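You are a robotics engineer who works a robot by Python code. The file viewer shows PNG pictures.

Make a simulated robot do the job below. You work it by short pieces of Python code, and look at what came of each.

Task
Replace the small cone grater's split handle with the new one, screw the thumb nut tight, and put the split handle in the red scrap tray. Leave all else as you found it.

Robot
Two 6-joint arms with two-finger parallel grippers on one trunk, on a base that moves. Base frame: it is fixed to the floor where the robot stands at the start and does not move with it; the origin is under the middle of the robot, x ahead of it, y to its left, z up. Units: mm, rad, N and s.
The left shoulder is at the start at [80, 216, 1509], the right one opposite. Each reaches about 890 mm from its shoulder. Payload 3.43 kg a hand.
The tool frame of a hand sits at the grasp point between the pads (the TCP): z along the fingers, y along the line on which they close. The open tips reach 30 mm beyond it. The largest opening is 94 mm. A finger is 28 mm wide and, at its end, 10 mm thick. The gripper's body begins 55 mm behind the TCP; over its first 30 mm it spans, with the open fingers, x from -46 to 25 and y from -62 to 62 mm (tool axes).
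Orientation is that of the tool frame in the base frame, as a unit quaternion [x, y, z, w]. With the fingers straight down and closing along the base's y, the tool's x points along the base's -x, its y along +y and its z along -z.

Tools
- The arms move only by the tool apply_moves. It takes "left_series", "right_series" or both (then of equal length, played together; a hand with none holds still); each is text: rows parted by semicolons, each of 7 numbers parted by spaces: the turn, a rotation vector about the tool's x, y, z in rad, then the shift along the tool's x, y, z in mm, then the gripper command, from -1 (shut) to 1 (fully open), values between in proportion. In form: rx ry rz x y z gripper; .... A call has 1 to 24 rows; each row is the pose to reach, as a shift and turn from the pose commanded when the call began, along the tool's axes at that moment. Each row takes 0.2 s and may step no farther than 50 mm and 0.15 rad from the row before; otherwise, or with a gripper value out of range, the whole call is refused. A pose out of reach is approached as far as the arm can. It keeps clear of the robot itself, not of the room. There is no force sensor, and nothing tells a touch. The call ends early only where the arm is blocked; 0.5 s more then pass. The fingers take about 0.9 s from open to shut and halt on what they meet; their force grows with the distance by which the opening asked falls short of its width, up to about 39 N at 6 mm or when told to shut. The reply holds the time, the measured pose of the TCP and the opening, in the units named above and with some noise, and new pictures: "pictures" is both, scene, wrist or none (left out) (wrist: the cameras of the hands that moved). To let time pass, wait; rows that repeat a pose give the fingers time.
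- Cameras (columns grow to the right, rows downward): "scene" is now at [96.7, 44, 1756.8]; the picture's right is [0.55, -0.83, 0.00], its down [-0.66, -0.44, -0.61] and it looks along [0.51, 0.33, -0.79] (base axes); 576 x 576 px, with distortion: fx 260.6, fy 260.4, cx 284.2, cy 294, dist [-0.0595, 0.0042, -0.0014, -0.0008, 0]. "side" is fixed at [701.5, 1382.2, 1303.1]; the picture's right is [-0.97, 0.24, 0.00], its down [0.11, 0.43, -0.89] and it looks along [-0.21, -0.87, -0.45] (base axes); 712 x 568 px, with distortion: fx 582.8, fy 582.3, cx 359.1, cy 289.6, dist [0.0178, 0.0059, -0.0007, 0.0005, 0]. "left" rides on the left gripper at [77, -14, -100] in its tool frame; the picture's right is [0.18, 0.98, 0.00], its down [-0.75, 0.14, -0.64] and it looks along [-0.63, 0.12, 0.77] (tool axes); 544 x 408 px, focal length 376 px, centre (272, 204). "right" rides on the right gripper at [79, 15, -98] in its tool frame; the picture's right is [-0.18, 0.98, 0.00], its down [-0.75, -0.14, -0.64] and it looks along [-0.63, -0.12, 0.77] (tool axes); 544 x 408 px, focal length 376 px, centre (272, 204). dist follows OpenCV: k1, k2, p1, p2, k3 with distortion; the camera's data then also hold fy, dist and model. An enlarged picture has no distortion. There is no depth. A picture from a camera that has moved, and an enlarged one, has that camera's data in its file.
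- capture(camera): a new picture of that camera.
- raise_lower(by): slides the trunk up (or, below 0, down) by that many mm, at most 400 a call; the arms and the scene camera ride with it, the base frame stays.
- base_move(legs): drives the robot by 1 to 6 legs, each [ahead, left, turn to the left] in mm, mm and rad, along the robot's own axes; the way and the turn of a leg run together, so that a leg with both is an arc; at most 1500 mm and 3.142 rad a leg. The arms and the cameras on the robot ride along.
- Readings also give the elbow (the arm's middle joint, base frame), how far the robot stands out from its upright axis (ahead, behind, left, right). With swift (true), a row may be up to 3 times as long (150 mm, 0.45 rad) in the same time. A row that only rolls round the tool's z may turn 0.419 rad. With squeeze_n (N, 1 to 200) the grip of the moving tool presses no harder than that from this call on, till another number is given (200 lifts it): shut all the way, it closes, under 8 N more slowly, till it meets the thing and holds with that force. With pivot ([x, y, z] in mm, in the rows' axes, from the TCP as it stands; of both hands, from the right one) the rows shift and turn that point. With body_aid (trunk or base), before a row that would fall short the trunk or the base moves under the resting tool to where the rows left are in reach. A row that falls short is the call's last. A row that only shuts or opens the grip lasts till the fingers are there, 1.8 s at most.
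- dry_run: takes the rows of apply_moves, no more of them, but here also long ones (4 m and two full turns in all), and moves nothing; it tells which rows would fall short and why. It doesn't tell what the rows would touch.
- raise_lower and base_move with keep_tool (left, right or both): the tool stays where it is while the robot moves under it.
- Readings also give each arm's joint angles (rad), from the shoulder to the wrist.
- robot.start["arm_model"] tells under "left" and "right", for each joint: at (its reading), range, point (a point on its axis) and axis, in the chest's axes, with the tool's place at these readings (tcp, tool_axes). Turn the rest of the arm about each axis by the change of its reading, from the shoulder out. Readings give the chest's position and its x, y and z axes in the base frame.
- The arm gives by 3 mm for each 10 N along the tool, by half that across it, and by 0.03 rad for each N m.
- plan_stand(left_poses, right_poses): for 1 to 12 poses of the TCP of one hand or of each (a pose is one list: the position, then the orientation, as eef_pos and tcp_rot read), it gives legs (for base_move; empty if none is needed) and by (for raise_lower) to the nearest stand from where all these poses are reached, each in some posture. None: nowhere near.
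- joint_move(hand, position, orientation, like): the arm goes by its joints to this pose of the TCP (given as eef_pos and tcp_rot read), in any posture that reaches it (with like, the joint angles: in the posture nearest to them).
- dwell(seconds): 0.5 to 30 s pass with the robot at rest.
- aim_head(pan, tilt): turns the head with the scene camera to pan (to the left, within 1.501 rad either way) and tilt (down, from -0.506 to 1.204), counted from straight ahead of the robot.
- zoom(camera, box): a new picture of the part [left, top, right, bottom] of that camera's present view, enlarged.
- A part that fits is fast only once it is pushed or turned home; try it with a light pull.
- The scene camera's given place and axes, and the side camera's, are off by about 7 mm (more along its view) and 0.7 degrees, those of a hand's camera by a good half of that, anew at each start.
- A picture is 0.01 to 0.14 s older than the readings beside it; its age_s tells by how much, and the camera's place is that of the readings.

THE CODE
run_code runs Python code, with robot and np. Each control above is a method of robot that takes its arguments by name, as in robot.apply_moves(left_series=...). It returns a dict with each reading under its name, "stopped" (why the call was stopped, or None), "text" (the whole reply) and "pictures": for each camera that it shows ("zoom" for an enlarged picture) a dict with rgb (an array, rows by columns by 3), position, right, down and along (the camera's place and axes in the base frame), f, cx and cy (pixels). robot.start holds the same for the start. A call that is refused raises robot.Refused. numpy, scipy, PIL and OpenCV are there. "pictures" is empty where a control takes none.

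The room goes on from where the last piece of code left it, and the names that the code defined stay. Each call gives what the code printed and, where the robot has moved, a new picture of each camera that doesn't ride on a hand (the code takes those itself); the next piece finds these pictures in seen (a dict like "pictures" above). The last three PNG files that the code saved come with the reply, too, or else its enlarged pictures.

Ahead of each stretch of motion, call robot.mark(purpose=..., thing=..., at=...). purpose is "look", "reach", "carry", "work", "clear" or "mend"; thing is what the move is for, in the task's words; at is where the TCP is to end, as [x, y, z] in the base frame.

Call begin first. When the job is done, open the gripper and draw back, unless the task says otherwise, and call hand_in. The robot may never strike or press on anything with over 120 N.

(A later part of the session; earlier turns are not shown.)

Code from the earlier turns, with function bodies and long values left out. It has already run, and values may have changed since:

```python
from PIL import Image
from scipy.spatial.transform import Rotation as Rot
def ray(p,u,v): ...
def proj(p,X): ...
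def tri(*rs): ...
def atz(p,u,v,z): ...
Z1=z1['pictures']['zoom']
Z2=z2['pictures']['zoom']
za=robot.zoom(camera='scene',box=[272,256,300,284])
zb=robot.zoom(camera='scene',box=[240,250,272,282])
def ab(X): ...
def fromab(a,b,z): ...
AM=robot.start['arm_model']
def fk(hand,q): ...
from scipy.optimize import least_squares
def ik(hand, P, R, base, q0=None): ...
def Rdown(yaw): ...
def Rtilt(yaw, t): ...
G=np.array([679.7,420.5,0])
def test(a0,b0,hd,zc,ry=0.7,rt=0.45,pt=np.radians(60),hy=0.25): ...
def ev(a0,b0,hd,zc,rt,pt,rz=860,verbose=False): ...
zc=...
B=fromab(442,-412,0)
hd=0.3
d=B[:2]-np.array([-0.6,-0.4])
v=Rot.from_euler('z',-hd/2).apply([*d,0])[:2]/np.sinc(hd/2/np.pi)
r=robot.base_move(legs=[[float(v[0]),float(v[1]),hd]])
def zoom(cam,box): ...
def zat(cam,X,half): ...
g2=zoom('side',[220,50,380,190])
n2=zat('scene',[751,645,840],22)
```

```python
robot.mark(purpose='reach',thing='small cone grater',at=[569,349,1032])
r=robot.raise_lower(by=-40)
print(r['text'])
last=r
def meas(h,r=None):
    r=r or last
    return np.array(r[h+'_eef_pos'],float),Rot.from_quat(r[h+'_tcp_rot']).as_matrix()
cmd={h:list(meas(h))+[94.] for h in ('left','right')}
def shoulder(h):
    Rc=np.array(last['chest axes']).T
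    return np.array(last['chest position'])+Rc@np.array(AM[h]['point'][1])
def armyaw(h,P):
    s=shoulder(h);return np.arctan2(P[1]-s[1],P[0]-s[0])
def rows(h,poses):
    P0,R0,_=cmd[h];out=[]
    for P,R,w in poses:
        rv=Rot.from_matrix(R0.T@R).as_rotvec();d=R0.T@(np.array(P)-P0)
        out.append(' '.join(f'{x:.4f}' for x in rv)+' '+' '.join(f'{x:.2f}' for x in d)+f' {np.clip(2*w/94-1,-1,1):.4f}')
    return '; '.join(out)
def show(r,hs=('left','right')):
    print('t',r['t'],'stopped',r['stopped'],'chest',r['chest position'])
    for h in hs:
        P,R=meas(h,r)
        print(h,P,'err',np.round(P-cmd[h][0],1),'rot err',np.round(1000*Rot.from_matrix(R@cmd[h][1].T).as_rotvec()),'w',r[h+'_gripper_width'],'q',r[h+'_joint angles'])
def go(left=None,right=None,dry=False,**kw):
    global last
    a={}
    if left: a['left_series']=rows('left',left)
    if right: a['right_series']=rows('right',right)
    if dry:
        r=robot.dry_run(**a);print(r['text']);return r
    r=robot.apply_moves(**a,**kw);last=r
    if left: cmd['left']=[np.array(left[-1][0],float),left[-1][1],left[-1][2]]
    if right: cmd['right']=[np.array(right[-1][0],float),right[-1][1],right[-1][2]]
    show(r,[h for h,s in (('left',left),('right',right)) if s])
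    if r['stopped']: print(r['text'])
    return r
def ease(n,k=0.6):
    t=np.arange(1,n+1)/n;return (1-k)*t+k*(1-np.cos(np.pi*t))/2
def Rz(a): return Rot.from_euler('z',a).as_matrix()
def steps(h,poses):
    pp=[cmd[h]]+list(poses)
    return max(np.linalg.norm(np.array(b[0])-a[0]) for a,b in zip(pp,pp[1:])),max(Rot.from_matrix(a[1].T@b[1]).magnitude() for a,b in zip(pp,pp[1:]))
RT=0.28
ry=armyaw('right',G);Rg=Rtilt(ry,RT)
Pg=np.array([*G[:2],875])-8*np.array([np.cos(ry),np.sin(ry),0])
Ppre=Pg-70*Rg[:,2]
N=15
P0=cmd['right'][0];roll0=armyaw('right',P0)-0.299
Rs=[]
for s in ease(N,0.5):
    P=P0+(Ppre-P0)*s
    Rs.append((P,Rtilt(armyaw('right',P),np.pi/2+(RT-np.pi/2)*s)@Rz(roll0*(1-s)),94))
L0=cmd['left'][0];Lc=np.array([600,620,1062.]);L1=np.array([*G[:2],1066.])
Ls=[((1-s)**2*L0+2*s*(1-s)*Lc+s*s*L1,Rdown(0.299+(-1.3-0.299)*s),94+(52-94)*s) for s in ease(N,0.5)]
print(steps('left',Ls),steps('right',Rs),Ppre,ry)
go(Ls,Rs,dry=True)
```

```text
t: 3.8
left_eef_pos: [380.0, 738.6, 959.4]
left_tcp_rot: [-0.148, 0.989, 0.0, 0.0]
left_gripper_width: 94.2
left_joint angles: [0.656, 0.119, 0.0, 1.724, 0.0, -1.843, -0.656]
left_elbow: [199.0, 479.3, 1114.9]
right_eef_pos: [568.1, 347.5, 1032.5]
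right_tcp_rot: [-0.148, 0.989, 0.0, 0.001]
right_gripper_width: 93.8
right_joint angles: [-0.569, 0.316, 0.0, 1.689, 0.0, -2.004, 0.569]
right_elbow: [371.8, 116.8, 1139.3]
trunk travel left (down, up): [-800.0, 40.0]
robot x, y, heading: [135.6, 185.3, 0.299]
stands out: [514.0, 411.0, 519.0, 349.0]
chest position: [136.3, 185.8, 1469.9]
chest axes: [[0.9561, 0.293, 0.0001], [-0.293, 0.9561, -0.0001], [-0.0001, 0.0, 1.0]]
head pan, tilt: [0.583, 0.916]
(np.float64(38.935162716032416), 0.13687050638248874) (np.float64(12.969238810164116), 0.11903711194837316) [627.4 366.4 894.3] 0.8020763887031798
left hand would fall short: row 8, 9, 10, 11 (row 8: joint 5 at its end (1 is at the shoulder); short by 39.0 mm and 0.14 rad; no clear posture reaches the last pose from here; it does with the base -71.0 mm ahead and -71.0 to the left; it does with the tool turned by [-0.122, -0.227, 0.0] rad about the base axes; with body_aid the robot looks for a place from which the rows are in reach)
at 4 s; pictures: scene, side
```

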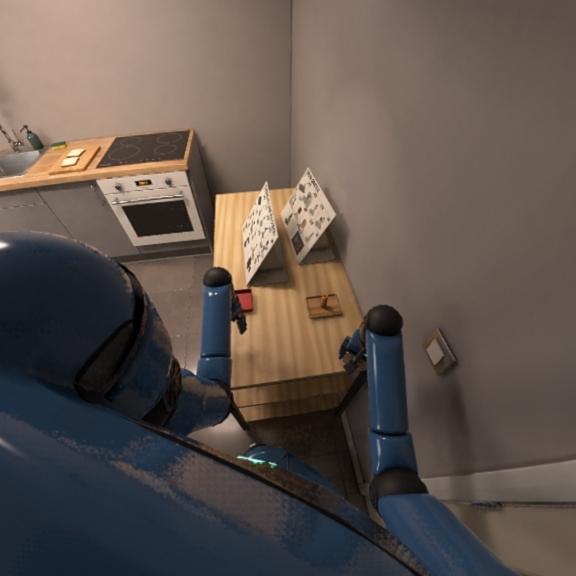

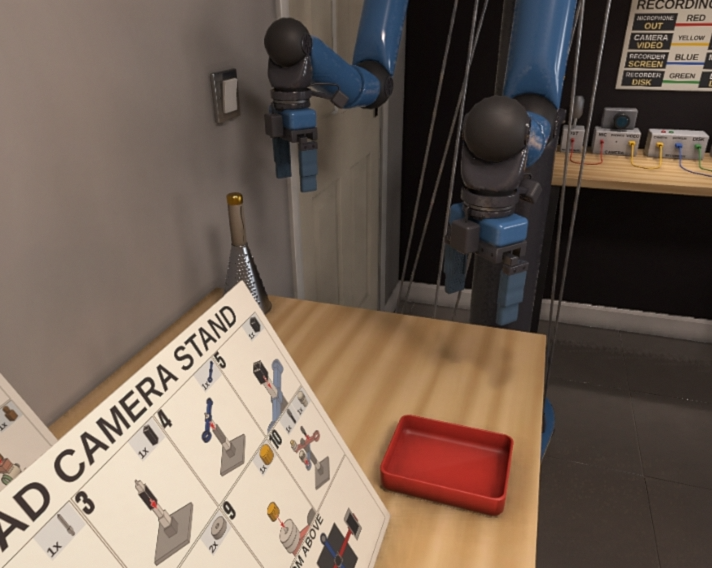

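```python
def basep():
    c=last['chest position'];return (c[0],c[1],last['robot x, y, heading'][2],c[2])
for P,R,w in Ls:
    q,e,_=ik('left',P,R,basep());print(P,np.round(q,2).tolist(),round(e,1))
for z in (1000,1020,1030,1040,1050,1060,1070):
    print(z,end=' ');go([(np.array([*G[:2],z]),Rdown(-1.3),52)],dry=True)
```

```text
[396.9 729.3 967.2] [0.6, 0.13, 0.0, 1.73, -0.0, -1.86, -0.67] 0.0
[417.7 717.  976.7] [0.54, 0.15, 0.0, 1.74, -0.0, -1.89, -0.69] 0.0
[441.9 701.8 987.6] [0.48, 0.17, 0.0, 1.75, -0.0, -1.92, -0.71] 0.0
[468.5 683.6 999.1] [0.4, 0.2, 0.0, 1.75, -0.0, -1.95, -0.75] 0.0
[ 496.4  662.5 1010.9] [0.32, 0.23, 0.0, 1.74, -0.0, -1.97, -0.79] 0.0
[ 524.5  638.9 1022.2] [0.24, 0.27, 0.0, 1.72, 0.0, -1.99, -0.83] 0.0
[ 551.8  613.2 1032.6] [0.16, 0.31, 0.0, 1.7, 0.0, -2.01, -0.89] 0.5
[ 577.5  586.  1041.7] [0.08, 0.35, 0.0, 1.67, 0.0, -2.01, -0.95] 2.5
[ 600.8  558.  1049.3] [0.01, 0.38, 0.0, 1.64, 0.0, -2.01, -1.01] 3.3
[ 621.3  530.  1055.3] [-0.06, 0.42, 0.0, 1.59, 0.0, -2.01, -1.07] 2.8
[ 638.7  502.9 1059.7] [-0.12, 0.46, 0.0, 1.55, 0.0, -2.01, -1.13] 1.3
[ 653.1  477.7 1062.7] [-0.18, 0.49, 0.0, 1.51, 0.0, -2.0, -1.19] 0.0
[ 664.5  455.1 1064.5] [-0.22, 0.52, 0.0, 1.47, 0.0, -1.99, -1.24] 0.0
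[ 673.3  435.9 1065.5] [-0.26, 0.54, 0.0, 1.44, 0.0, -1.98, -1.28] 0.0
[ 679.7  420.5 1066. ] [-0.29, 0.56, 0.0, 1.41, 0.0, -1.97, -1.31] 0.0
1000 left hand would fall short: row 1 (row 1: the arm would meet the other arm; short by 13.0 mm and 0.052 rad; no clear posture reaches the last pose from here; it does with the base 0.0 mm ahead and -100.0 to the left; it does with the tool turned by [-0.122, -0.227, 0.0] rad about the base axes; with body_aid the robot looks for a place from which the rows are in reach)
1020 left hand would fall short: row 1 (row 1: the arm would meet the other arm; short by 14.0 mm and 0.052 rad; no clear posture reaches the last pose from here; it does with the base -71.0 mm ahead and -71.0 to the left; it does with the tool turned by [-0.07, 0.244, 0.0] rad about the base axes; with body_aid the robot looks for a place from which the rows are in reach)
1030 left hand would fall short: row 1 (row 1: the arm would meet the other arm; short by 14.0 mm and 0.052 rad; no clear posture reaches the last pose from here; it does with the base -71.0 mm ahead and -71.0 to the left; it does with the tool turned by [-0.07, 0.244, 0.0] rad about the base axes; with body_aid the robot looks for a place from which the rows are in reach)
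1040 left hand would fall short: row 1 (row 1: the arm would meet the other arm; short by 14.0 mm and 0.052 rad; no clear posture reaches the last pose from here; it does with the base -71.0 mm ahead and -71.0 to the left; it does with the tool turned by [-0.07, 0.244, 0.0] rad about the base axes; with body_aid the robot looks for a place from which the rows are in reach)
1050 left hand would fall short: row 1 (row 1: the arm would meet the other arm; short by 14.0 mm and 0.052 rad; no clear posture reaches the last pose from here; it does with the base -71.0 mm ahead and -71.0 to the left; it does with the tool turned by [-0.122, -0.227, 0.0] rad about the base axes; with body_aid the robot looks for a place from which the rows are in reach)
1060 left hand would fall short: row 1 (row 1: the arm would meet the other arm; short by 14.0 mm and 0.052 rad; no clear posture reaches the last pose from here; it does with the base -71.0 mm ahead and -71.0 to the left; it does with the tool turned by [-0.122, -0.227, 0.0] rad about the base axes; with body_aid the robot looks for a place from which the rows are in reach)
1070 left hand would fall short: row 1 (row 1: joint 5 at its end (1 is at the shoulder); short by 154.0 mm and 0.541 rad; no clear posture reaches the last pose from here; it does with the base -71.0 mm ahead and -71.0 to the left; it does with the tool turned by [-0.122, -0.227, 0.0] rad about the base axes; with body_aid the robot looks for a place from which the rows are in reach)
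at 4 s; pictures: scene, side
```

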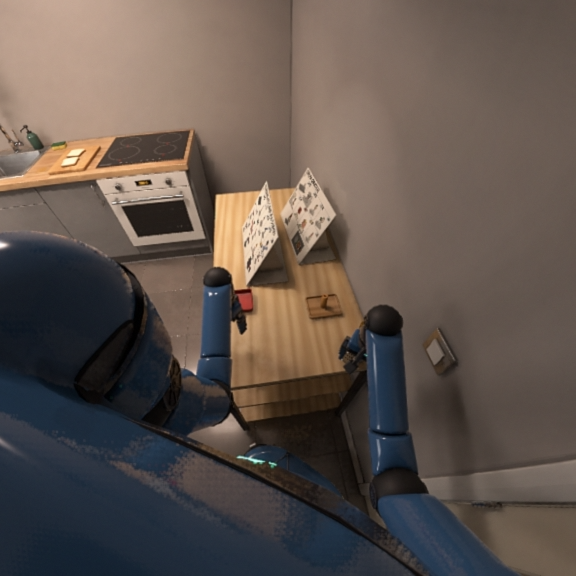

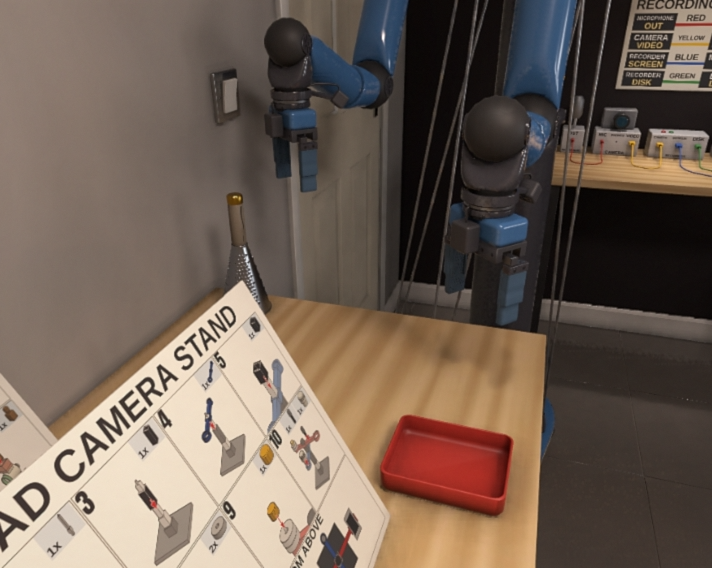

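```python
Lc=np.array([620,620,1030.]);L1=np.array([*G[:2],1062.])
Ls=[((1-s)**2*L0+2*s*(1-s)*Lc+s*s*L1,Rdown(0.299+(-1.3-0.299)*s),94+(52-94)*s) for s in ease(N,0.5)]
print([round(float(ik('left',P,R,basep())[0][5]),2) for P,R,w in Ls])
d=go(Ls,Rs,dry=True)
if 'short' not in d['text']:
    robot.mark(purpose='reach',thing='small cone grater and its thumb nut',at=Ppre.tolist())
    r=go(Ls,Rs,pictures='wrist')
    pl=r['pictures']['left'];pr=r['pictures']['right']
    Image.fromarray(pl['rgb']).save('l.png');Image.fromarray(pr['rgb']).save('r.png')
```

```text
[-1.86, -1.87, -1.89, -1.91, -1.92, -1.94, -1.95, -1.96, -1.96, -1.96, -1.97, -1.96, -1.96, -1.96, -1.96]
every row is in reach
t 8.0 stopped None chest [136.8, 185.8, 1469.9]
left [ 679.1  419.  1062. ] err [-0.6 -1.5  0. ] rot err [ 2. -1.  0.] w 52.1 q [-0.291, 0.548, 0.0, 1.412, 0.0, -1.96, -1.307]
right [630.  366.2 892.6] err [ 2.6 -0.2 -1.7] rot err [-2.  4.  0.] w 93.8 q [-0.499, -0.019, 0.0, 1.194, -0.063, 0.112, 0.061]
at 8 s; pictures: scene, side, l.png, r.png
```

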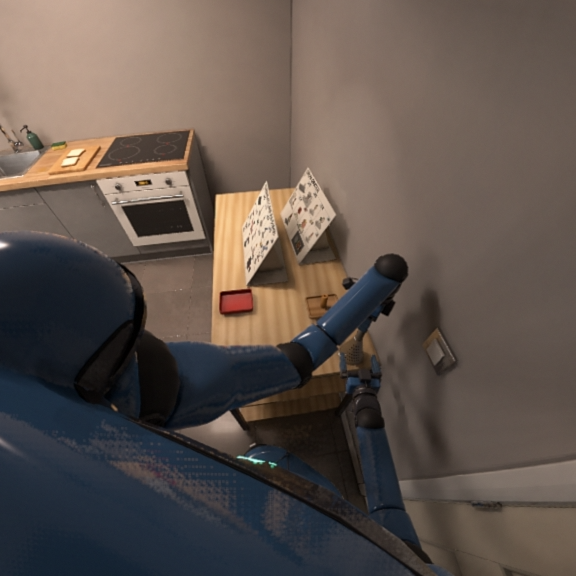

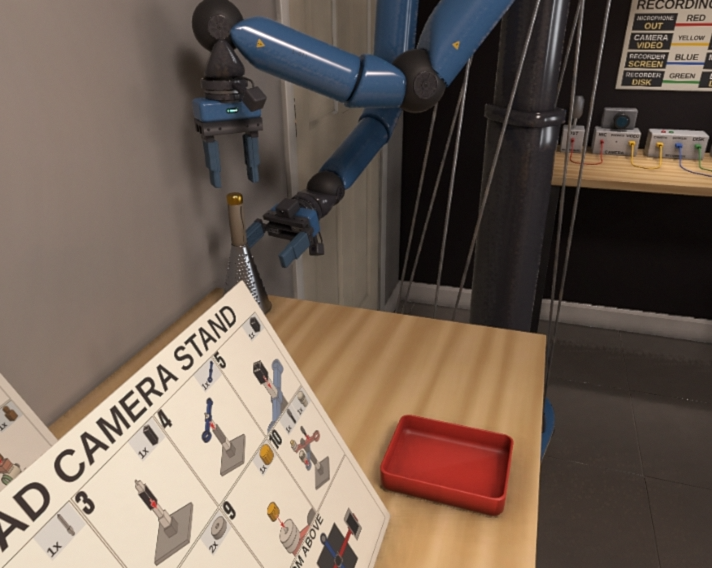

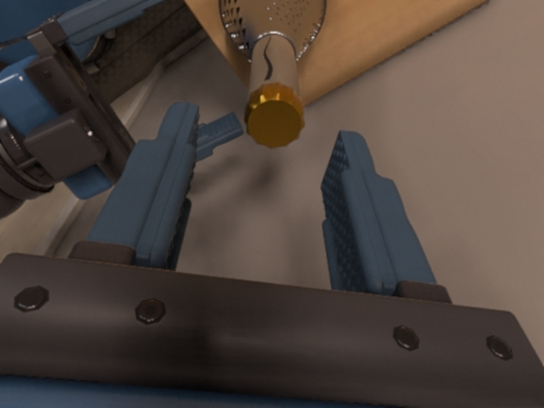

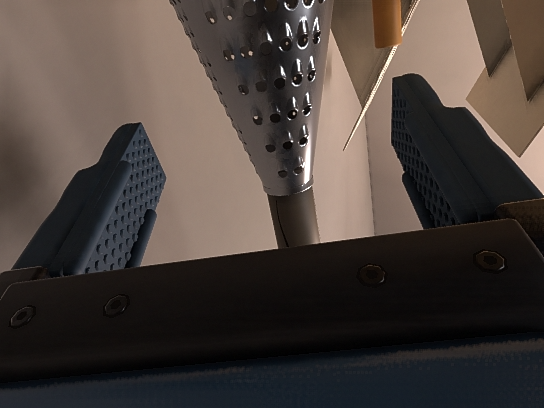

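```python
from PIL import ImageDraw
def overlay(p,pts,name,scale=1):
    im=Image.fromarray(p['rgb']).convert('RGB')
    if scale!=1: im=im.resize((im.width*scale,im.height*scale),Image.LANCZOS)
    d=ImageDraw.Draw(im)
    for X in pts:
        u,v=(proj(p,X)+0.5)*scale-0.5;d.ellipse([u-1.5,v-1.5,u+1.5,v+1.5],fill=(0,255,0))
    im.save(name)
def tips(h,r=None):
    r=r or last;P,R=meas(h,r);w=r[h+'_gripper_width']
    return [P+R@np.array([x,y,30]) for x in (14,-14) for y in (w/2,-w/2)]
def circ(C,rad,n=24): return [np.array(C)+rad*np.array([np.cos(a),np.sin(a),0]) for a in np.arange(n)*2*np.pi/n]
zl=zoom('left',[150,40,390,220]);zr=zoom('right',[100,0,460,270]);zs=zat('side',[680,420,1020],45)
overlay(zl,tips('left')+circ([*G[:2],1012],14),'a.png',2)
overlay(zr,tips('right')+circ([*G[:2],922],14),'b.png',2)
overlay(zs,tips('left')+circ([*G[:2],1012],14),'c.png',1)
r1=last
```

```text
at 8 s; pictures: a.png, b.png, c.png
```

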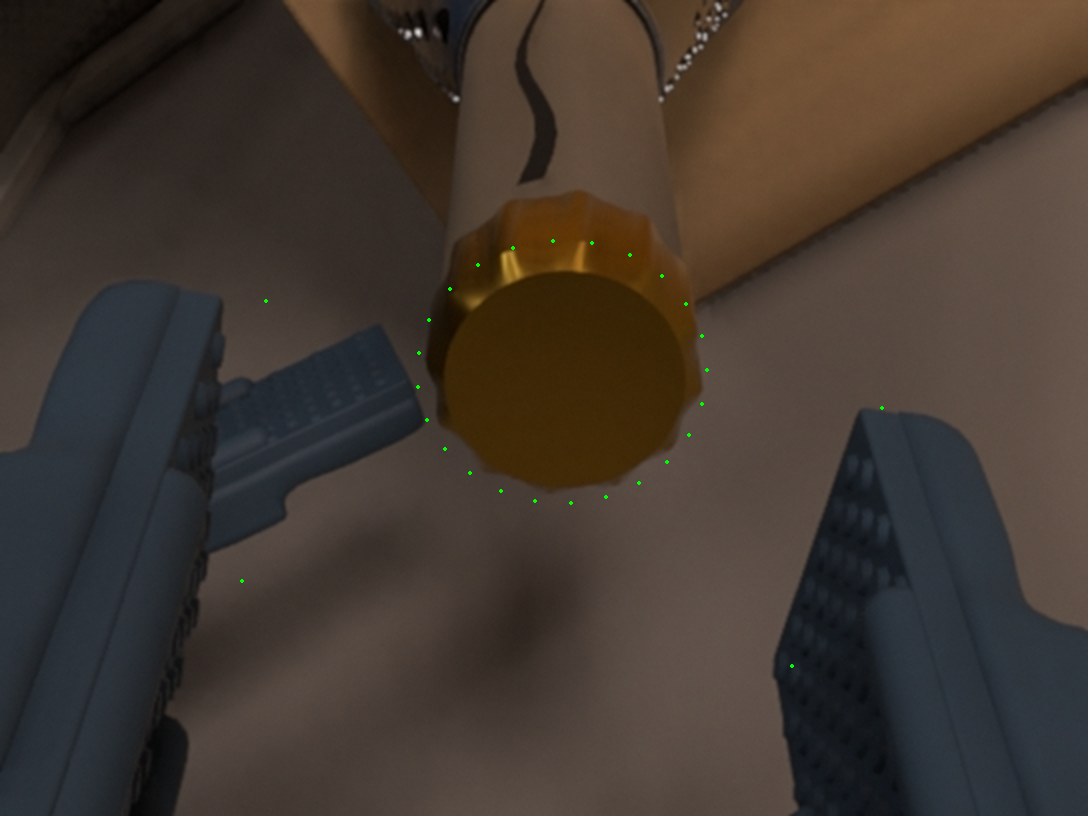

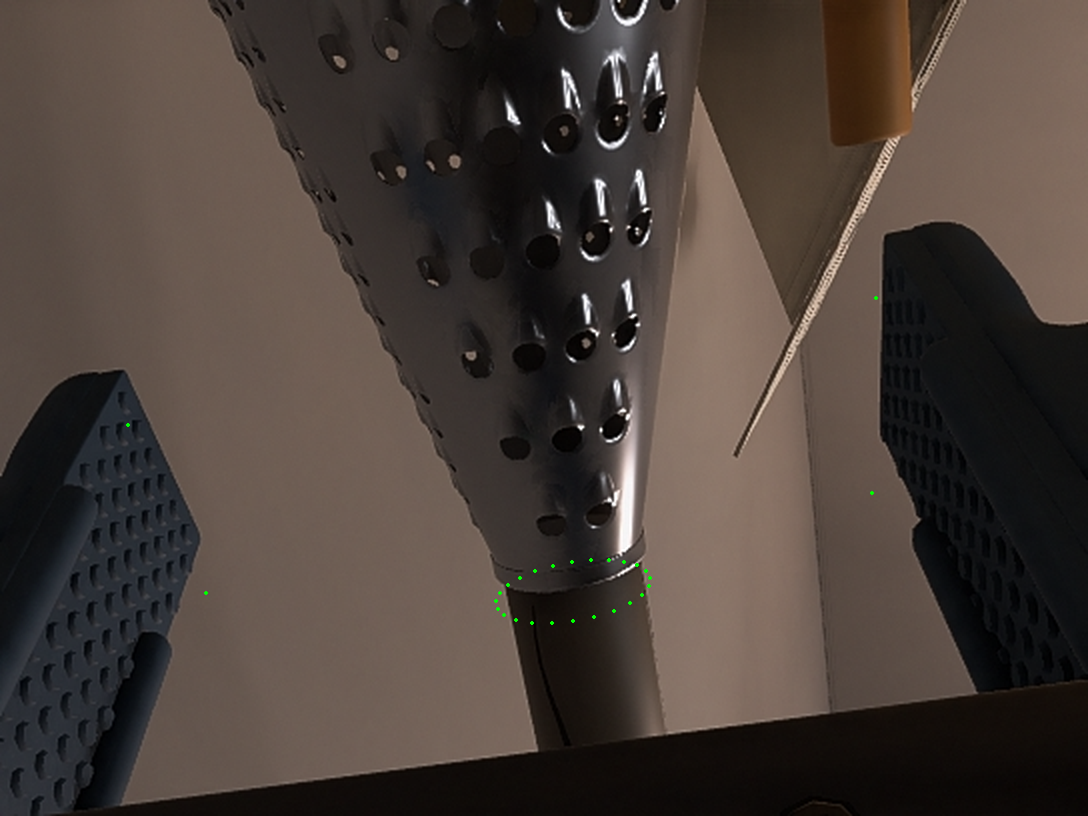

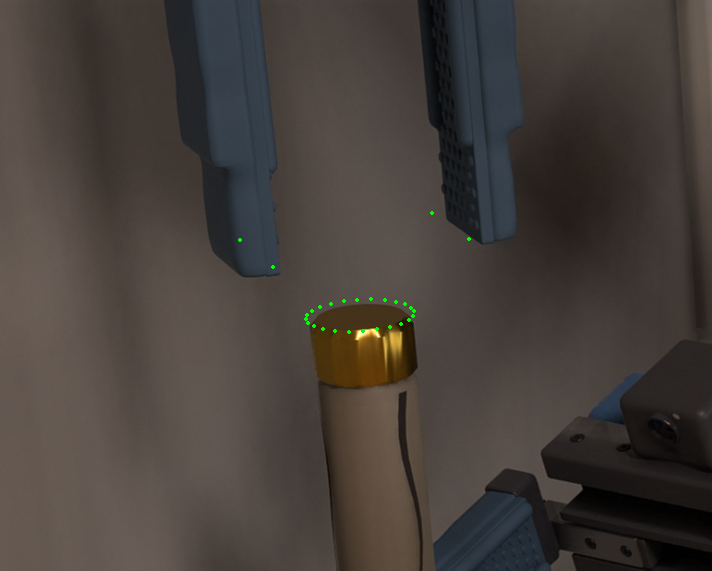

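```python
def corr(p,c):
    # c: 3 shifts (camera axes, mm), 3 turns (camera axes, rad)
    Rm=np.c_[p['right'],p['down'],p['along']];q=dict(p)
    q['position']=np.array(p['position'])+Rm@c[:3];R2=Rm@Rot.from_rotvec(c[3:6]).as_matrix()
    q['right'],q['down'],q['along']=R2.T;return q
OBS=[] # (cam, picture, function of params -> 3D point, uv, sigma px)
PAR={'gap':(1.1,.5),'fw':(13.6,.5),'gx':(680,10),'gy':(420,10),'ntop':(1012,10),'rim':(921,10),'nx':(751,15),'ny':(645,15),'nz':(873,15)}
def tipf(h,r,sx,sy):
    P,R=meas(h,r);w=r[h+'_gripper_width']
    return lambda v:P+R@np.array([sx*v['fw'],sy*(w/2+v['gap']),30])
def h2(U,V,s=2): return ((U+.5)/s-.5,(V+.5)/s-.5)
nut=lambda v:np.array([v['gx'],v['gy'],v['ntop']]);rim=lambda v:np.array([v['gx'],v['gy'],v['rim']]);newtop=lambda v:np.array([v['nx'],v['ny'],v['nz']])
OBS+=[('left',zl,tipf('left',r1,1,-1),h2(222,298),1.5),('left',zl,tipf('left',r1,1,1),h2(862,410),1.5),('left',zl,tipf('left',r1,-1,1),h2(776,662),2),('left',zl,nut,h2(565,379),1.2)]
OBS+=[('side',zs,tipf('left',r1,1,1),(278,274),1.5),('side',zs,tipf('left',r1,1,-1),(483,243),1.5),('side',zs,tipf('left',r1,-1,-1),(447,221),2),('side',zs,nut,(361,317.5),1.2)]
OBS+=[('right',zr,tipf('right',r1,1,-1),h2(122,371),1.5),('right',zr,tipf('right',r1,1,1),h2(886,235),1.5),('right',zr,tipf('right',r1,-1,-1),h2(199,541),1.5),('right',zr,tipf('right',r1,-1,1),h2(882,440),2),('right',zr,rim,h2(569,558),2)]
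ZA=za['pictures']['zoom'];ZB=zb['pictures']['zoom'];ZC=zc['pictures']['zoom'] if isinstance(zc,dict) else None
OBS+=[('side',Z2,rim,(312,262),1.5),('side',Z2,nut,(293,59),1.2),('scene',ZA,nut,(285.5,270),4),('scene',Z1,rim,(365,262),2)]
OBS+=[('scene',ZB,newtop,(266,218),3),('scene',n2,newtop,(307,233),4),('right',zr,newtop,h2(870,136),3)]
OBS+=[('side',g2,tipf('right',dict(right_eef_pos=[568.7,348.9,1072.4],right_tcp_rot=[-0.148,0.989,0,0],right_gripper_width=93.8),-1,-1),(262,437),3)]
CAMS=['left','right','side','scene'];SIG={'left':(3,.005),'right':(3.5,.006),'side':(5,.009),'scene':(5,.009)}
def solve(verbose=True):
    global CAL,V
    keys=list(PAR)
    def un(x): return {c:x[6*i:6*i+6]*np.array([1,1,1,.001,.001,.001]) for i,c in enumerate(CAMS)},dict(zip(keys,x[24:]))
    def f(x):
        cal,v=un(x);out=[]
        for c,p,fn,uv,s in OBS: out+=list((proj(corr(p,cal[c]),fn(v))-uv)/s)
        for c in CAMS: out+=list(cal[c][:3]/SIG[c][0])+list(cal[c][3:]/SIG[c][1])
        out+=[(v[k]-PAR[k][0])/PAR[k][1] for k in keys];return np.array(out)
    s=least_squares(f,np.r_[np.zeros(24),[PAR[k][0] for k in keys]]);CAL,V=un(s.x)
    sd=np.sqrt(np.diag(np.linalg.inv(s.jac.T@s.jac)))
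    if verbose:
        print({k:(round(float(V[k]),2),round(float(e),2)) for k,e in zip(keys,sd[24:])})
        for c in CAMS: print(c,CAL[c][:3],CAL[c][3:]*1000)
        print([np.round(s.fun[2*i:2*i+2],1).tolist() for i in range(len(OBS))])
solve()
```

```text
{'gap': (1.18, 0.21), 'fw': (13.8, 0.18), 'gx': (681.99, 0.23), 'gy': (422.24, 0.4), 'ntop': (1013.77, 0.41), 'rim': (924.73, 0.64), 'nx': (752.75, 1.93), 'ny': (645.18, 2.0), 'nz': (875.4, 2.14)}
left [ 2.5  0.4 -0.9] [-0.6  0.9 -0.6]
right [-0.3  7.  -0.2] [-2.2  1.4 -0. ]
side [-0.4 -0.7  0.2] [ 0.6 -2.6  1.5]
scene [-0.9 -1.   3.4] [ 2.2  0.7 -0.1]
[[0.0, -0.0], [0.2, -0.3], [-0.0, -0.0], [-0.2, 0.3], [0.5, -0.3], [-0.1, 0.7], [-0.0, -1.1], [0.1, 0.2], [-0.3, -0.1], [0.1, 0.8], [-0.2, 0.2], [-0.1, -1.0], [0.9, -0.2], [0.3, 0.1], [-0.9, -0.0], [0.1, 0.4], [-0.4, -0.4], [0.4, 0.2], [-0.3, -0.3], [0.2, 0.1], [0.0, 0.6]]
at 8 s; pictures: none, as the robot has not moved
```

```python
def sync(h): cmd[h][0]=meas(h)[0]
sync('left');sync('right')
G=np.array([V['gx'],V['gy'],0])
ry=armyaw('right',G);Rg=Rtilt(ry,RT)
Pg=np.array([*G[:2],877])-8*np.array([np.cos(ry),np.sin(ry),0])
P0=cmd['right'][0];L0=cmd['left'][0];L1=np.array([*G[:2],1052.])
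N=11;PS0=-2.8
Rs=[(P0+(Pg-P0)*s,Rg,94-12*s) for s in ease(N,0.7)]
Ls=[(L0+(L1-L0)*s,Rdown(-1.3+(PS0+1.3)*s),52-6*s) for s in ease(N,0.0)]
print(steps('left',Ls))
d=go(Ls,Rs,dry=True)
if 'short' not in d['text']:
    robot.mark(purpose='reach',thing='small cone grater (hold its cone) and the thumb nut',at=Pg.tolist())
    go(Ls,Rs)
    r=go(right=[(Pg,Rg,0)],squeeze_n=30,pictures='wrist')
    r2=last
    Image.fromarray(r['pictures']['right']['rgb']).save('r.png')
    zl2=zoom('left',[150,60,390,240]);zs2_=zat('side',[682,422,1015],40)
    overlay(corr(zl2,CAL['left']),tips('left')+circ([*G[:2],V['ntop']],11.7)+[[*G[:2],V['ntop']]],'a.png',2)
    overlay(corr(zs2_,CAL['side']),tips('left')+circ([*G[:2],V['ntop']],11.7),'c.png',1)
    print(r['text'])
```

```text
(np.float64(0.9909435806564111), 0.13636363636363666)
every row is in reach
t 11.0 stopped None chest [136.8, 185.8, 1469.9]
left [ 682.4  423.4 1052.2] err [0.4 1.2 0.2] rot err [-2.  2.  2.] w 46.0 q [-0.283, 0.552, 0.0, 1.379, 0.003, -1.929, -2.813]
right [675.1 416.8 878.6] err [-1.3  0.3  1.6] rot err [3. 2. 3.] w 81.9 q [-0.506, 0.234, 0.0, 0.81, -0.005, 0.246, 0.009]
t 12.6 stopped None chest [137.6, 187.1, 1470.8]
right [675.3 417.2 879.3] err [-1.1  0.7  2.3] rot err [2. 3. 3.] w 59.2 q [-0.506, 0.234, 0.0, 0.813, -0.002, 0.243, 0.005]
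t: 12.6
left_eef_pos: [682.6, 423.4, 1052.1]
left_tcp_rot: [0.985, 0.171, -0.001, 0.001]
left_gripper_width: 46.0
left_joint angles: [-0.283, 0.552, 0.0, 1.379, 0.003, -1.93, -2.812]
left_elbow: [373.4, 418.1, 1181.7]
right_eef_pos: [675.3, 417.2, 879.3]
right_tcp_rot: [-0.312, 0.736, 0.237, 0.553]
right_gripper_width: 59.2
right_joint angles: [-0.506, 0.234, 0.0, 0.813, -0.002, 0.243, 0.005]
right_elbow: [356.7, 89.9, 1126.4]
right joints allow a turn about the tool's z of: [2.967, -2.967]
trunk travel left (down, up): [-800.0, 40.0]
robot x, y, heading: [135.6, 185.3, 0.299]
stands out: [695.0, 411.0, 364.0, 349.0]
chest position: [137.6, 187.1, 1470.8]
chest axes: [[0.9561, 0.293, -0.0004], [-0.293, 0.9561, 0.0], [0.0004, 0.0001, 1.0]]
head pan, tilt: [0.583, 0.916]
at 13 s; pictures: scene, side, r.png, a.png, c.png
```

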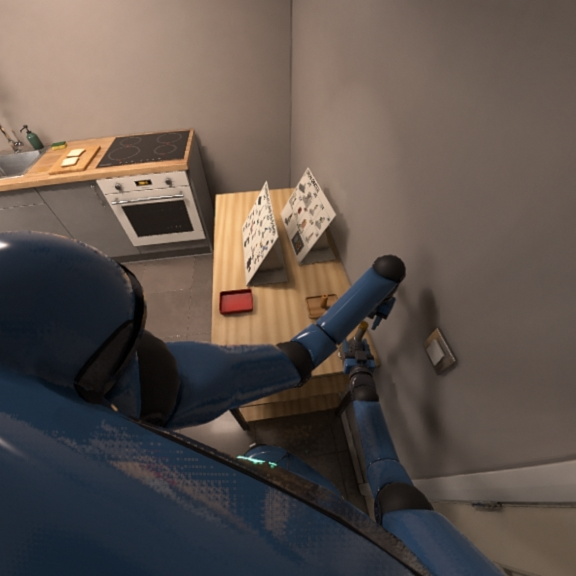

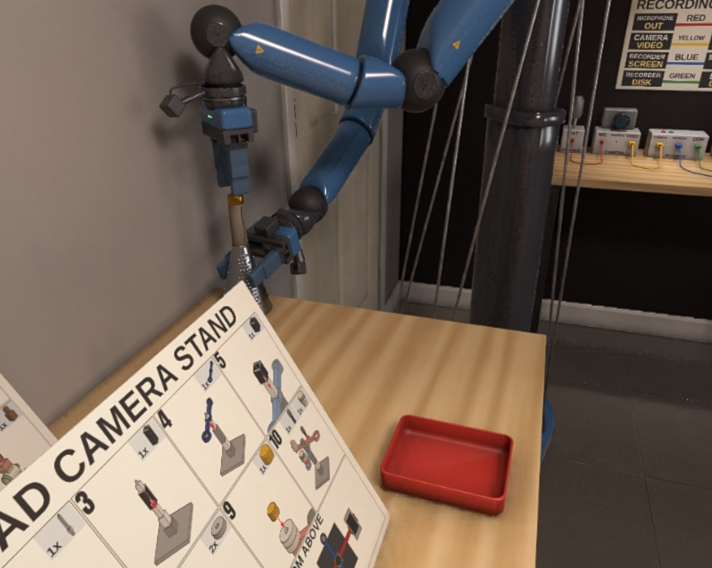

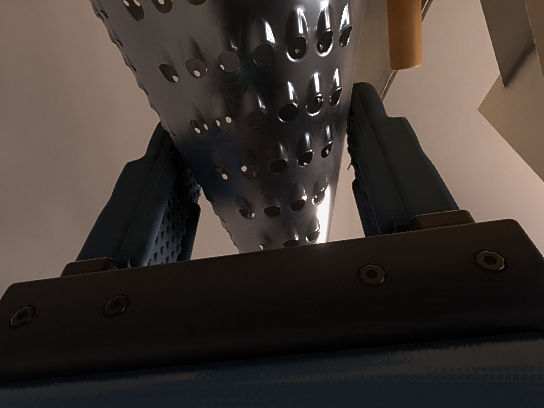

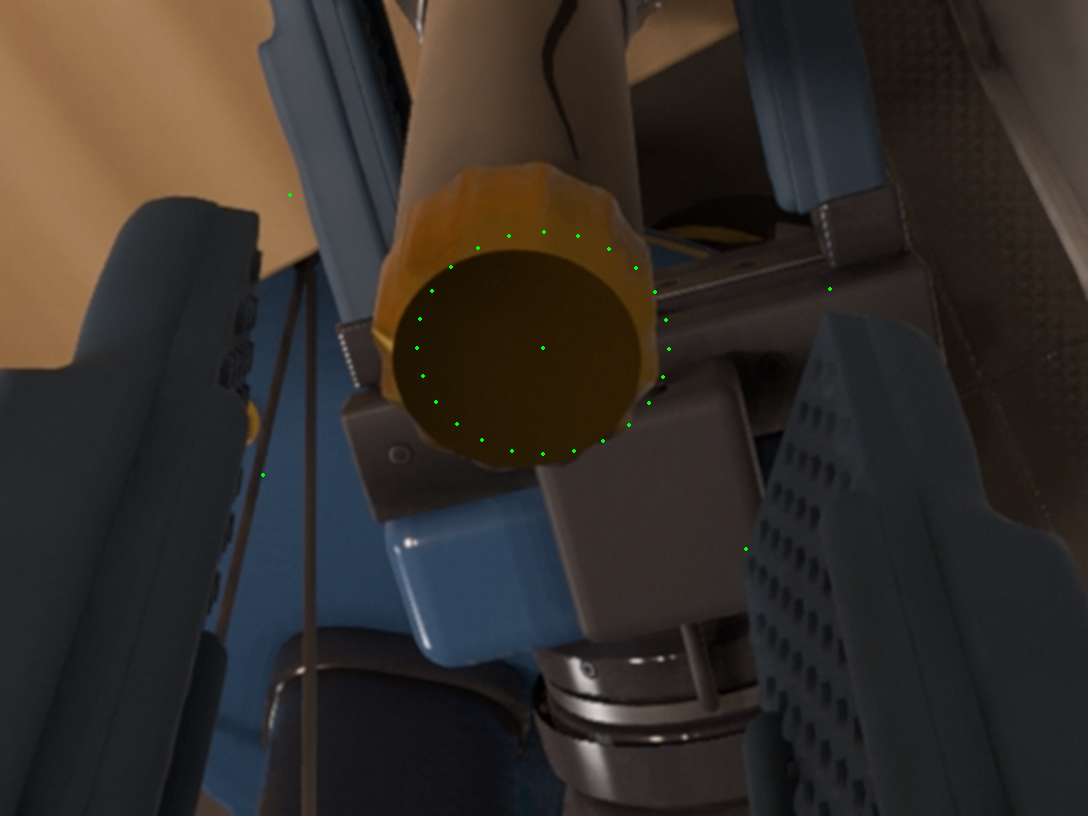

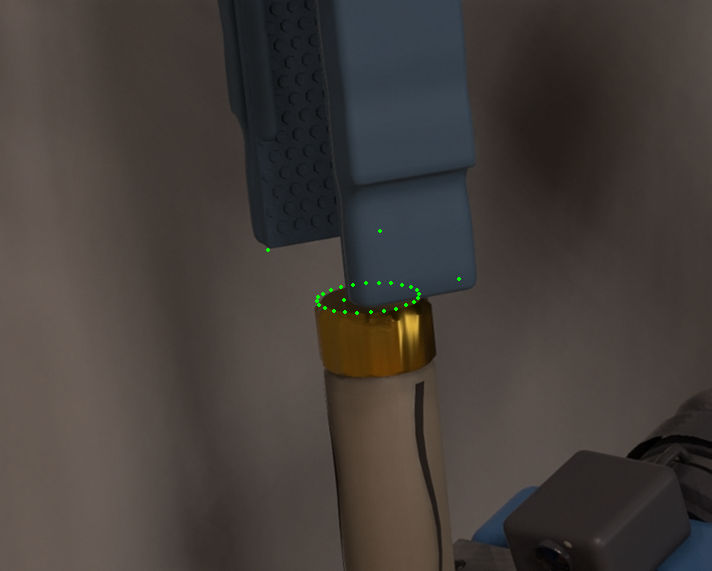

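```python
for i in range(6):
    c=robot.capture(camera='left');p=c['pictures']['left']
    if i==0: print(c.keys(),c['text'])
    if 'left_eef_pos' in c:
        P,R=meas('left',c);print(c['t'],P,c['left_tcp_rot'],c['chest position'],R.T@(p['position']-P),np.round(R.T@p['along']*1000))
    else: print(p['position'],p['along']*1000)
P,R=meas('left',r2);print(R.T@(zl2['position']-P),R.T@zl2['along']*1000,R.T@zl2['right']*1000)
P,R=meas('left',r1);print(R.T@(zl['position']-P),R.T@zl['along']*1000,R.T@zl['right']*1000)
print({k:v for k,v in zl.items() if k!='rgb'},{k:v for k,v in zl2.items() if k!='rgb'})
```

```text
dict_keys(['stopped', 'text', 'taken', 'pictures']) taken
[ 750.1  464.2 1152.5] [-554.1 -325.7 -766.2]
[ 750.1  464.2 1152.5] [-554.1 -325.7 -766.2]
[ 750.1  464.2 1152.5] [-554.1 -325.7 -766.2]
[ 750.1  464.2 1152.5] [-554.1 -325.7 -766.2]
[ 750.1  464.2 1152.5] [-554.1 -325.7 -766.2]
[ 750.1  464.2 1152.5] [-554.1 -325.7 -766.2]
[  77.1  -15.5 -100.6] [-629.7  118.6  767.9] [185.1 982.7   0.1]
[ 78.8 -14.3 -99.2] [-631.6  117.8  766.2] [185.3 982.7   1.7]
{'position': array([ 644.1,  490.9, 1161.3]), 'right': array([0.9, 0.4, 0. ]), 'down': array([ 0.3, -0.7,  0.6]), 'along': array([ 0.3, -0.6, -0.8]), 'f': 853.0, 'cx': 276.5, 'cy': 371.7, 'age_s': 0.038} {'position': array([ 750.1,  464.2, 1152.5]), 'right': array([ 0.5, -0.9,  0. ]), 'down': array([-0.7, -0.4,  0.6]), 'along': array([-0.6, -0.3, -0.8]), 'f': 853.0, 'cx': 276.5, 'cy': 326.4, 'age_s': 0.043}
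at 13 s; pictures: none, as the robot has not moved
```

```python
def mkct(right,along):
    r_=np.array(right,float);a=np.array(along,float);r_/=np.linalg.norm(r_);a-=r_*(a@r_);a/=np.linalg.norm(a);return np.c_[r_,np.cross(a,r_),a]
CT={'left':(mkct([0.1835,0.983,0],[-0.6301,0.1176,0.7675]),np.array([77.2,-14.4,-100.2])),
    'right':(mkct([-0.1827,0.9832,0],[-0.6315,-0.1169,0.7665]),np.array([78.9,14.6,-98.2]))}
def toolfrom(h,p):
    Rc=np.c_[p['right'],p['down'],p['along']];U,_,Vt=np.linalg.svd(Rc);Rc=U@Vt
    R=Rc@CT[h][0].T;return np.array(p['position'])-R@CT[h][1],R
def tool(h): return toolfrom(h,robot.capture(camera=h)['pictures'][h])
def tipg(h,p,w,sx,sy):
    P,R=toolfrom(h,p)
    return lambda v:P+R@np.array([sx*v['fw'],sy*(w/2+v['gap']),30])
for h,p in (('left',zl),('left',zl2),('right',zr)):
    P,R=toolfrom(h,p);print(P,R[:,2]*1000)
PAR.update({'gx2':(682,5),'gy2':(422,5),'dz2':(0,.3)})
nut2=lambda v:np.array([v['gx2'],v['gy2'],v['ntop']+v['dz2']])
OBS=[('left',zl,tipg('left',zl,52.1,1,-1),h2(222,298),1.5),('left',zl,tipg('left',zl,52.1,1,1),h2(862,410),1.5),('left',zl,tipg('left',zl,52.1,-1,1),h2(776,662),2),('left',zl,nut,h2(565,379),1.2)]
OBS+=[('side',zs,tipg('left',zl,52.1,1,1),(278,274),1.5),('side',zs,tipg('left',zl,52.1,1,-1),(483,243),1.5),('side',zs,tipg('left',zl,52.1,-1,-1),(447,221),2),('side',zs,nut,(361,317.5),1.2)]
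OBS+=[('right',zr,tipg('right',zr,93.8,1,-1),h2(122,371),1.5),('right',zr,tipg('right',zr,93.8,1,1),h2(886,235),1.5),('right',zr,tipg('right',zr,93.8,-1,-1),h2(199,541),1.5),('right',zr,tipg('right',zr,93.8,-1,1),h2(882,440),2),('right',zr,rim,h2(569,558),2)]
OBS+=[('side',Z2,rim,(312,262),1.5),('side',Z2,nut,(293,59),1.2),('scene',ZA,nut,(285.5,270),4),('scene',Z1,rim,(365,262),2)]
OBS+=[('scene',ZB,newtop,(266,218),3),('scene',n2,newtop,(307,233),4),('right',zr,newtop,h2(870,136),3)]
OBS+=[('left',zl2,tipg('left',zl2,46,1,-1),h2(257,214),1.5),('left',zl2,tipg('left',zl2,46,1,1),h2(828,313),1.5),('left',zl2,nut2,h2(517,358),1.2),('side',zs2_,tipg('left',zl2,46,1,1),(268,248),2),('side',zs2_,nut2,(373,300),2)]
solve()
```

```text
[ 678.8  420.3 1061.2] [    0.6    -0.9 -1000. ]
[ 682.2  424.3 1052.5] [   -1.3    -2.1 -1000. ]
[629.6 367.9 893. ] [ 666.2  691.2 -280.1]
{'gap': (1.11, 0.2), 'fw': (13.7, 0.16), 'gx': (681.72, 0.21), 'gy': (423.54, 0.34), 'ntop': (1013.14, 0.34), 'rim': (924.66, 0.62), 'nx': (751.97, 1.93), 'ny': (646.18, 1.98), 'nz': (875.53, 2.13), 'gx2': (681.04, 0.29), 'gy2': (424.17, 0.28), 'dz2': (-0.14, 0.27)}
left [ 2.8 -1.2 -0.4] [-0.4  1.2 -1.8]
right [1.3 6.9 1. ] [-1.1  1.2 -0.2]
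side [-0.   2.1  1.5] [ 2.4 -3.1  3.3]
scene [-1.3 -1.   3.8] [ 2.3  0.  -0.7]
[[-0.4, 0.0], [0.2, -0.4], [0.1, -0.2], [-0.1, 0.3], [0.9, 0.5], [-0.1, 1.0], [-0.0, -0.8], [0.3, 0.5], [-0.2, 0.1], [0.2, 0.9], [-0.2, 0.2], [0.0, -1.1], [0.3, -0.5], [0.5, -0.2], [-0.8, 0.2], [0.1, 0.5], [-0.4, -0.6], [0.5, 0.2], [-0.3, -0.4], [0.2, 0.1], [0.5, 0.0], [0.0, -0.2], [-0.2, 0.3], [-0.4, -1.6], [-0.6, -0.4]]
at 13 s; pictures: none, as the robot has not moved
```

```python
def sync(h,rot=False):
    P,R=tool(h);cmd[h][0]=P
    if rot: cmd[h][1]=R
def on_axis(p,u,v,C,rad=0):
    # height at which the ray passes the vertical line through C, rad nearer to the camera
    o,d=ray(p,u,v);dh=np.linalg.norm(d[:2]);s=((np.array(C[:2])-o[:2])@d[:2]/dh-rad)/dh;return o+s*d
G=np.array([V['gx2'],V['gy2'],0])
print('nut bottom',on_axis(corr(zs2_,CAL['side']),381,377,G,13), 'handle bottom', on_axis(corr(Z2,CAL['side']),312,267,G,13))
sync('left');print(cmd['left'][0],Rot.from_matrix(tool('left')[1]@cmd['left'][1].T).as_rotvec()*1000)
L0=cmd['left'][0];L1=np.array([*G[:2],1030.3])
robot.mark(purpose='reach',thing='thumb nut',at=L1.tolist())
Ls=[(L0+(L1-L0)*s,Rdown(PS0),46-8*s) for s in ease(3,0.8)]
go(Ls+[(L1,Rdown(PS0),0)],squeeze_n=200)
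print(tool('left')[0],tool('right')[0],last['right_gripper_width'])
zl3=zoom('left',[150,100,390,280]);zs3_=zat('side',[682,422,1000],40)
```

```text
nut bottom [681.  437.2 998.3] handle bottom [682.6 437.1 927.6]
[ 682.2  424.3 1052.5] [-2.1  1.3  3.9]
t 14.0 stopped None chest [137.3, 187.0, 1470.8]
left [ 681.7  422.6 1031.4] err [ 0.7 -1.6  1.1] rot err [ 3. -4.  2.] w 25.1 q [-0.284, 0.531, 0.0, 1.342, -0.002, -1.869, -2.812]
[ 681.7  424.1 1030.1] [675.9 417.8 878.8] 59.2
at 14 s; pictures: scene, side, 054_zoom.png, 056_zoom.png
```

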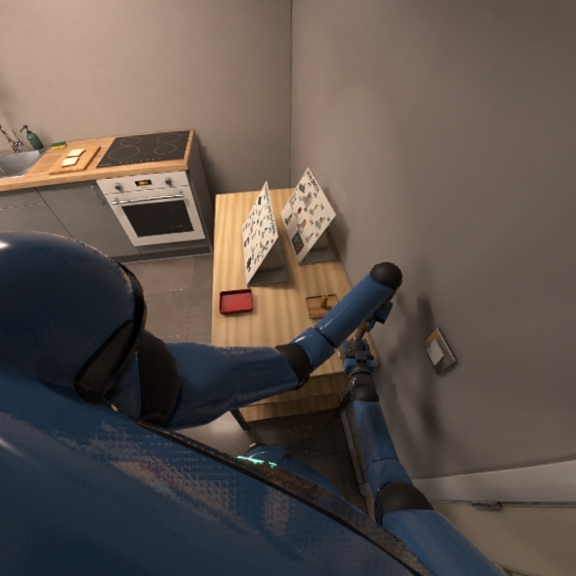

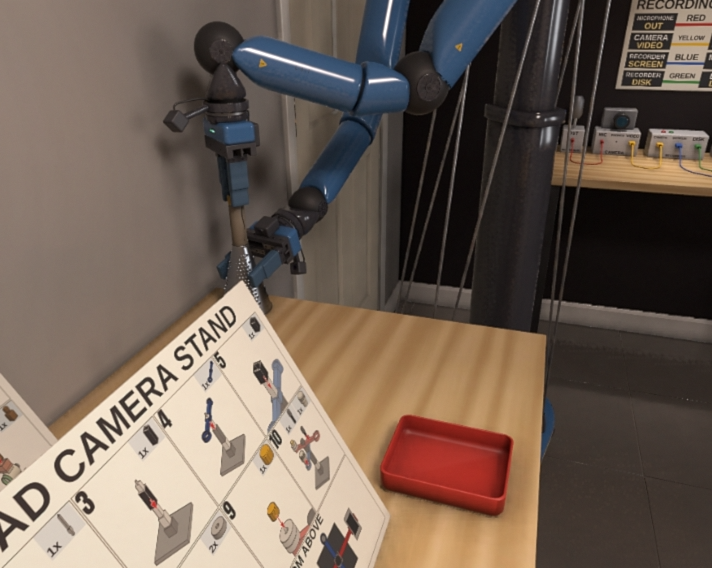

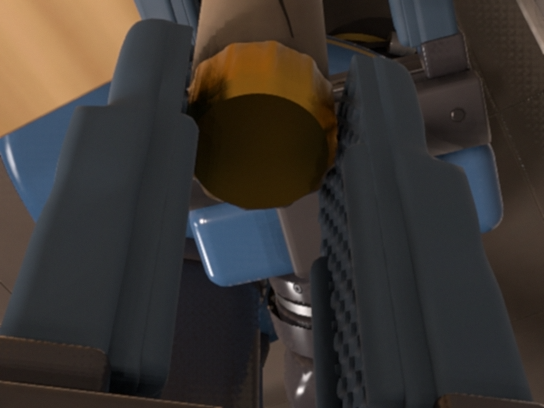

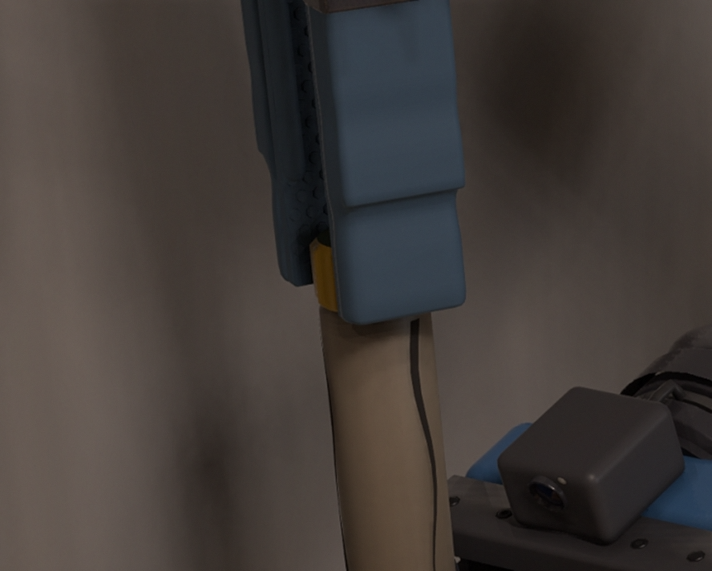

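```python
PS1=1.35
def turnrows(a,b,z0,z1,w,first=(0.1,0.22),lastst=(0.25,),mx=0.4):
    sg=np.sign(b-a);rest=abs(b-a)-sum(first)-sum(lastst);n=int(np.ceil(rest/mx))
    an=a+sg*np.cumsum(list(first)+[rest/n]*n+list(lastst))
    return [(np.array([*G[:2],z0+(z1-z0)*(x-a)/(b-a)]),Rdown(x),w) for x in an]
Ls=turnrows(PS0,PS1,1030.3,1031.3,0)
d=go(Ls,dry=True)
robot.mark(purpose='work',thing='thumb nut (unscrew)',at=Ls[-1][0].tolist())
if 'short' not in d['text']:
    try: go(Ls)
    except robot.Refused as e: print('refused',e)
print(tool('left')[0],tool('right')[0],last['right_gripper_width'])
zl4=zoom('left',[150,100,390,280]);zs4_=zat('side',[682,422,1000],40)
```

```text
left hand would fall short: row 10, 11, 12 (row 10: joint 6 at its end (1 is at the shoulder); short by 1.0 mm and 2.583 rad; another posture of the arm reaches the last pose; with body_aid the robot looks for a place from which the rows are in reach)
[ 681.7  424.1 1030.1] [675.9 417.8 878.8] 59.2
at 14 s; pictures: scene, side, 061_zoom.png, 063_zoom.png
```

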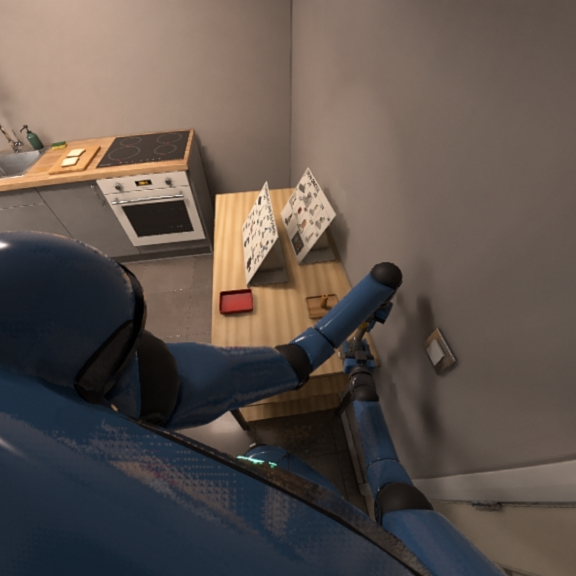

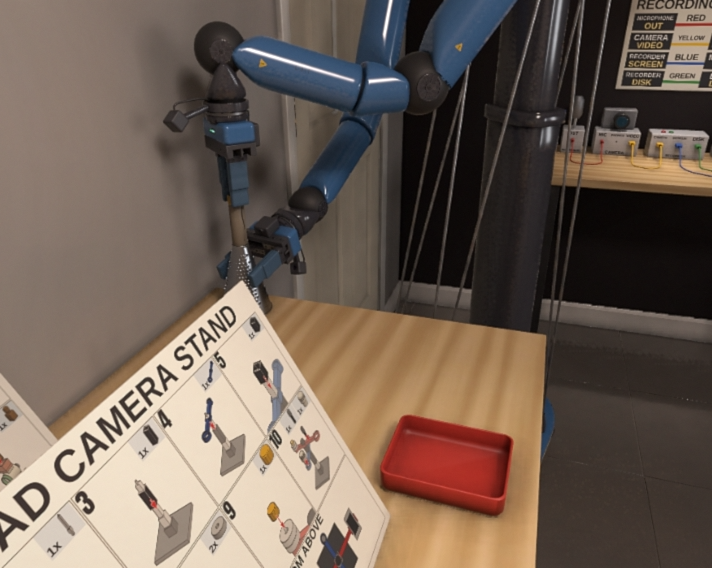

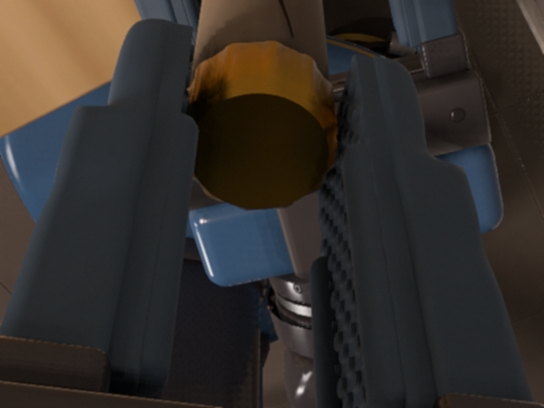

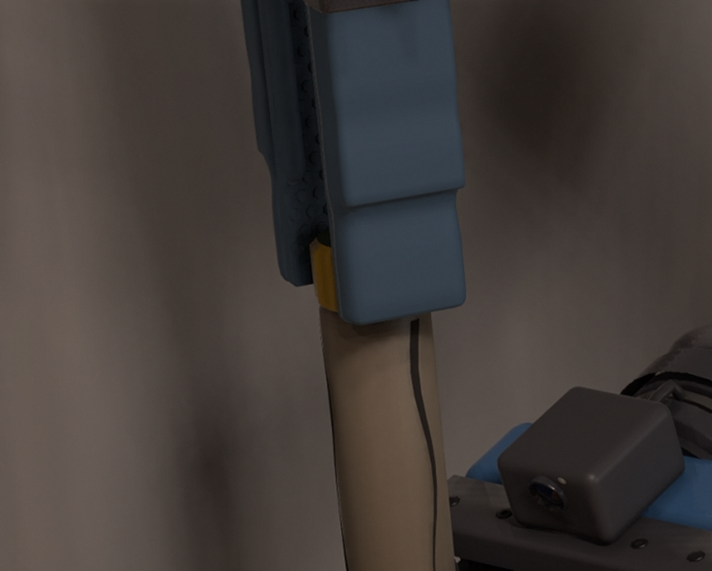

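```python
def rows(h,poses):
    P0,R0,_=cmd[h];out=[];prev=np.zeros(3)
    for P,R,w in poses:
        rv=Rot.from_matrix(R0.T@R).as_rotvec();n=np.linalg.norm(rv)
        if n>1e-6:
            alt=rv-rv/n*2*np.pi
            if np.linalg.norm(alt-prev)<np.linalg.norm(rv-prev): rv=alt
        prev=rv;d=R0.T@(np.array(P)-P0)
        out.append(' '.join(f'{x:.4f}' for x in rv)+' '+' '.join(f'{x:.2f}' for x in d)+f' {np.clip(2*w/94-1,-1,1):.4f}')
    return '; '.join(out)
d=go(Ls,dry=True)
robot.mark(purpose='work',thing='thumb nut (unscrew)',at=Ls[-1][0].tolist())
if 'short' not in d['text']:
    try: go(Ls)
    except robot.Refused as e: print('refused',e)
print(tool('left')[0],tool('right')[0],last['right_gripper_width'])
zl4=zoom('left',[150,100,390,280]);zs4_=zat('side',[682,422,1000],40)
```

```text
every row is in reach
t 16.8 stopped None chest [138.0, 185.8, 1471.2]
left [ 681.5  422.6 1031.9] err [ 0.5 -1.6  0.6] rot err [-2. -1. -0.] w 25.1 q [-0.283, 0.532, 0.0, 1.34, 0.002, -1.871, 1.337]
[ 680.5  424.5 1030.4] [675.7 418.  879.9] 59.0
at 17 s; pictures: scene, side, 069_zoom.png, 071_zoom.png
```

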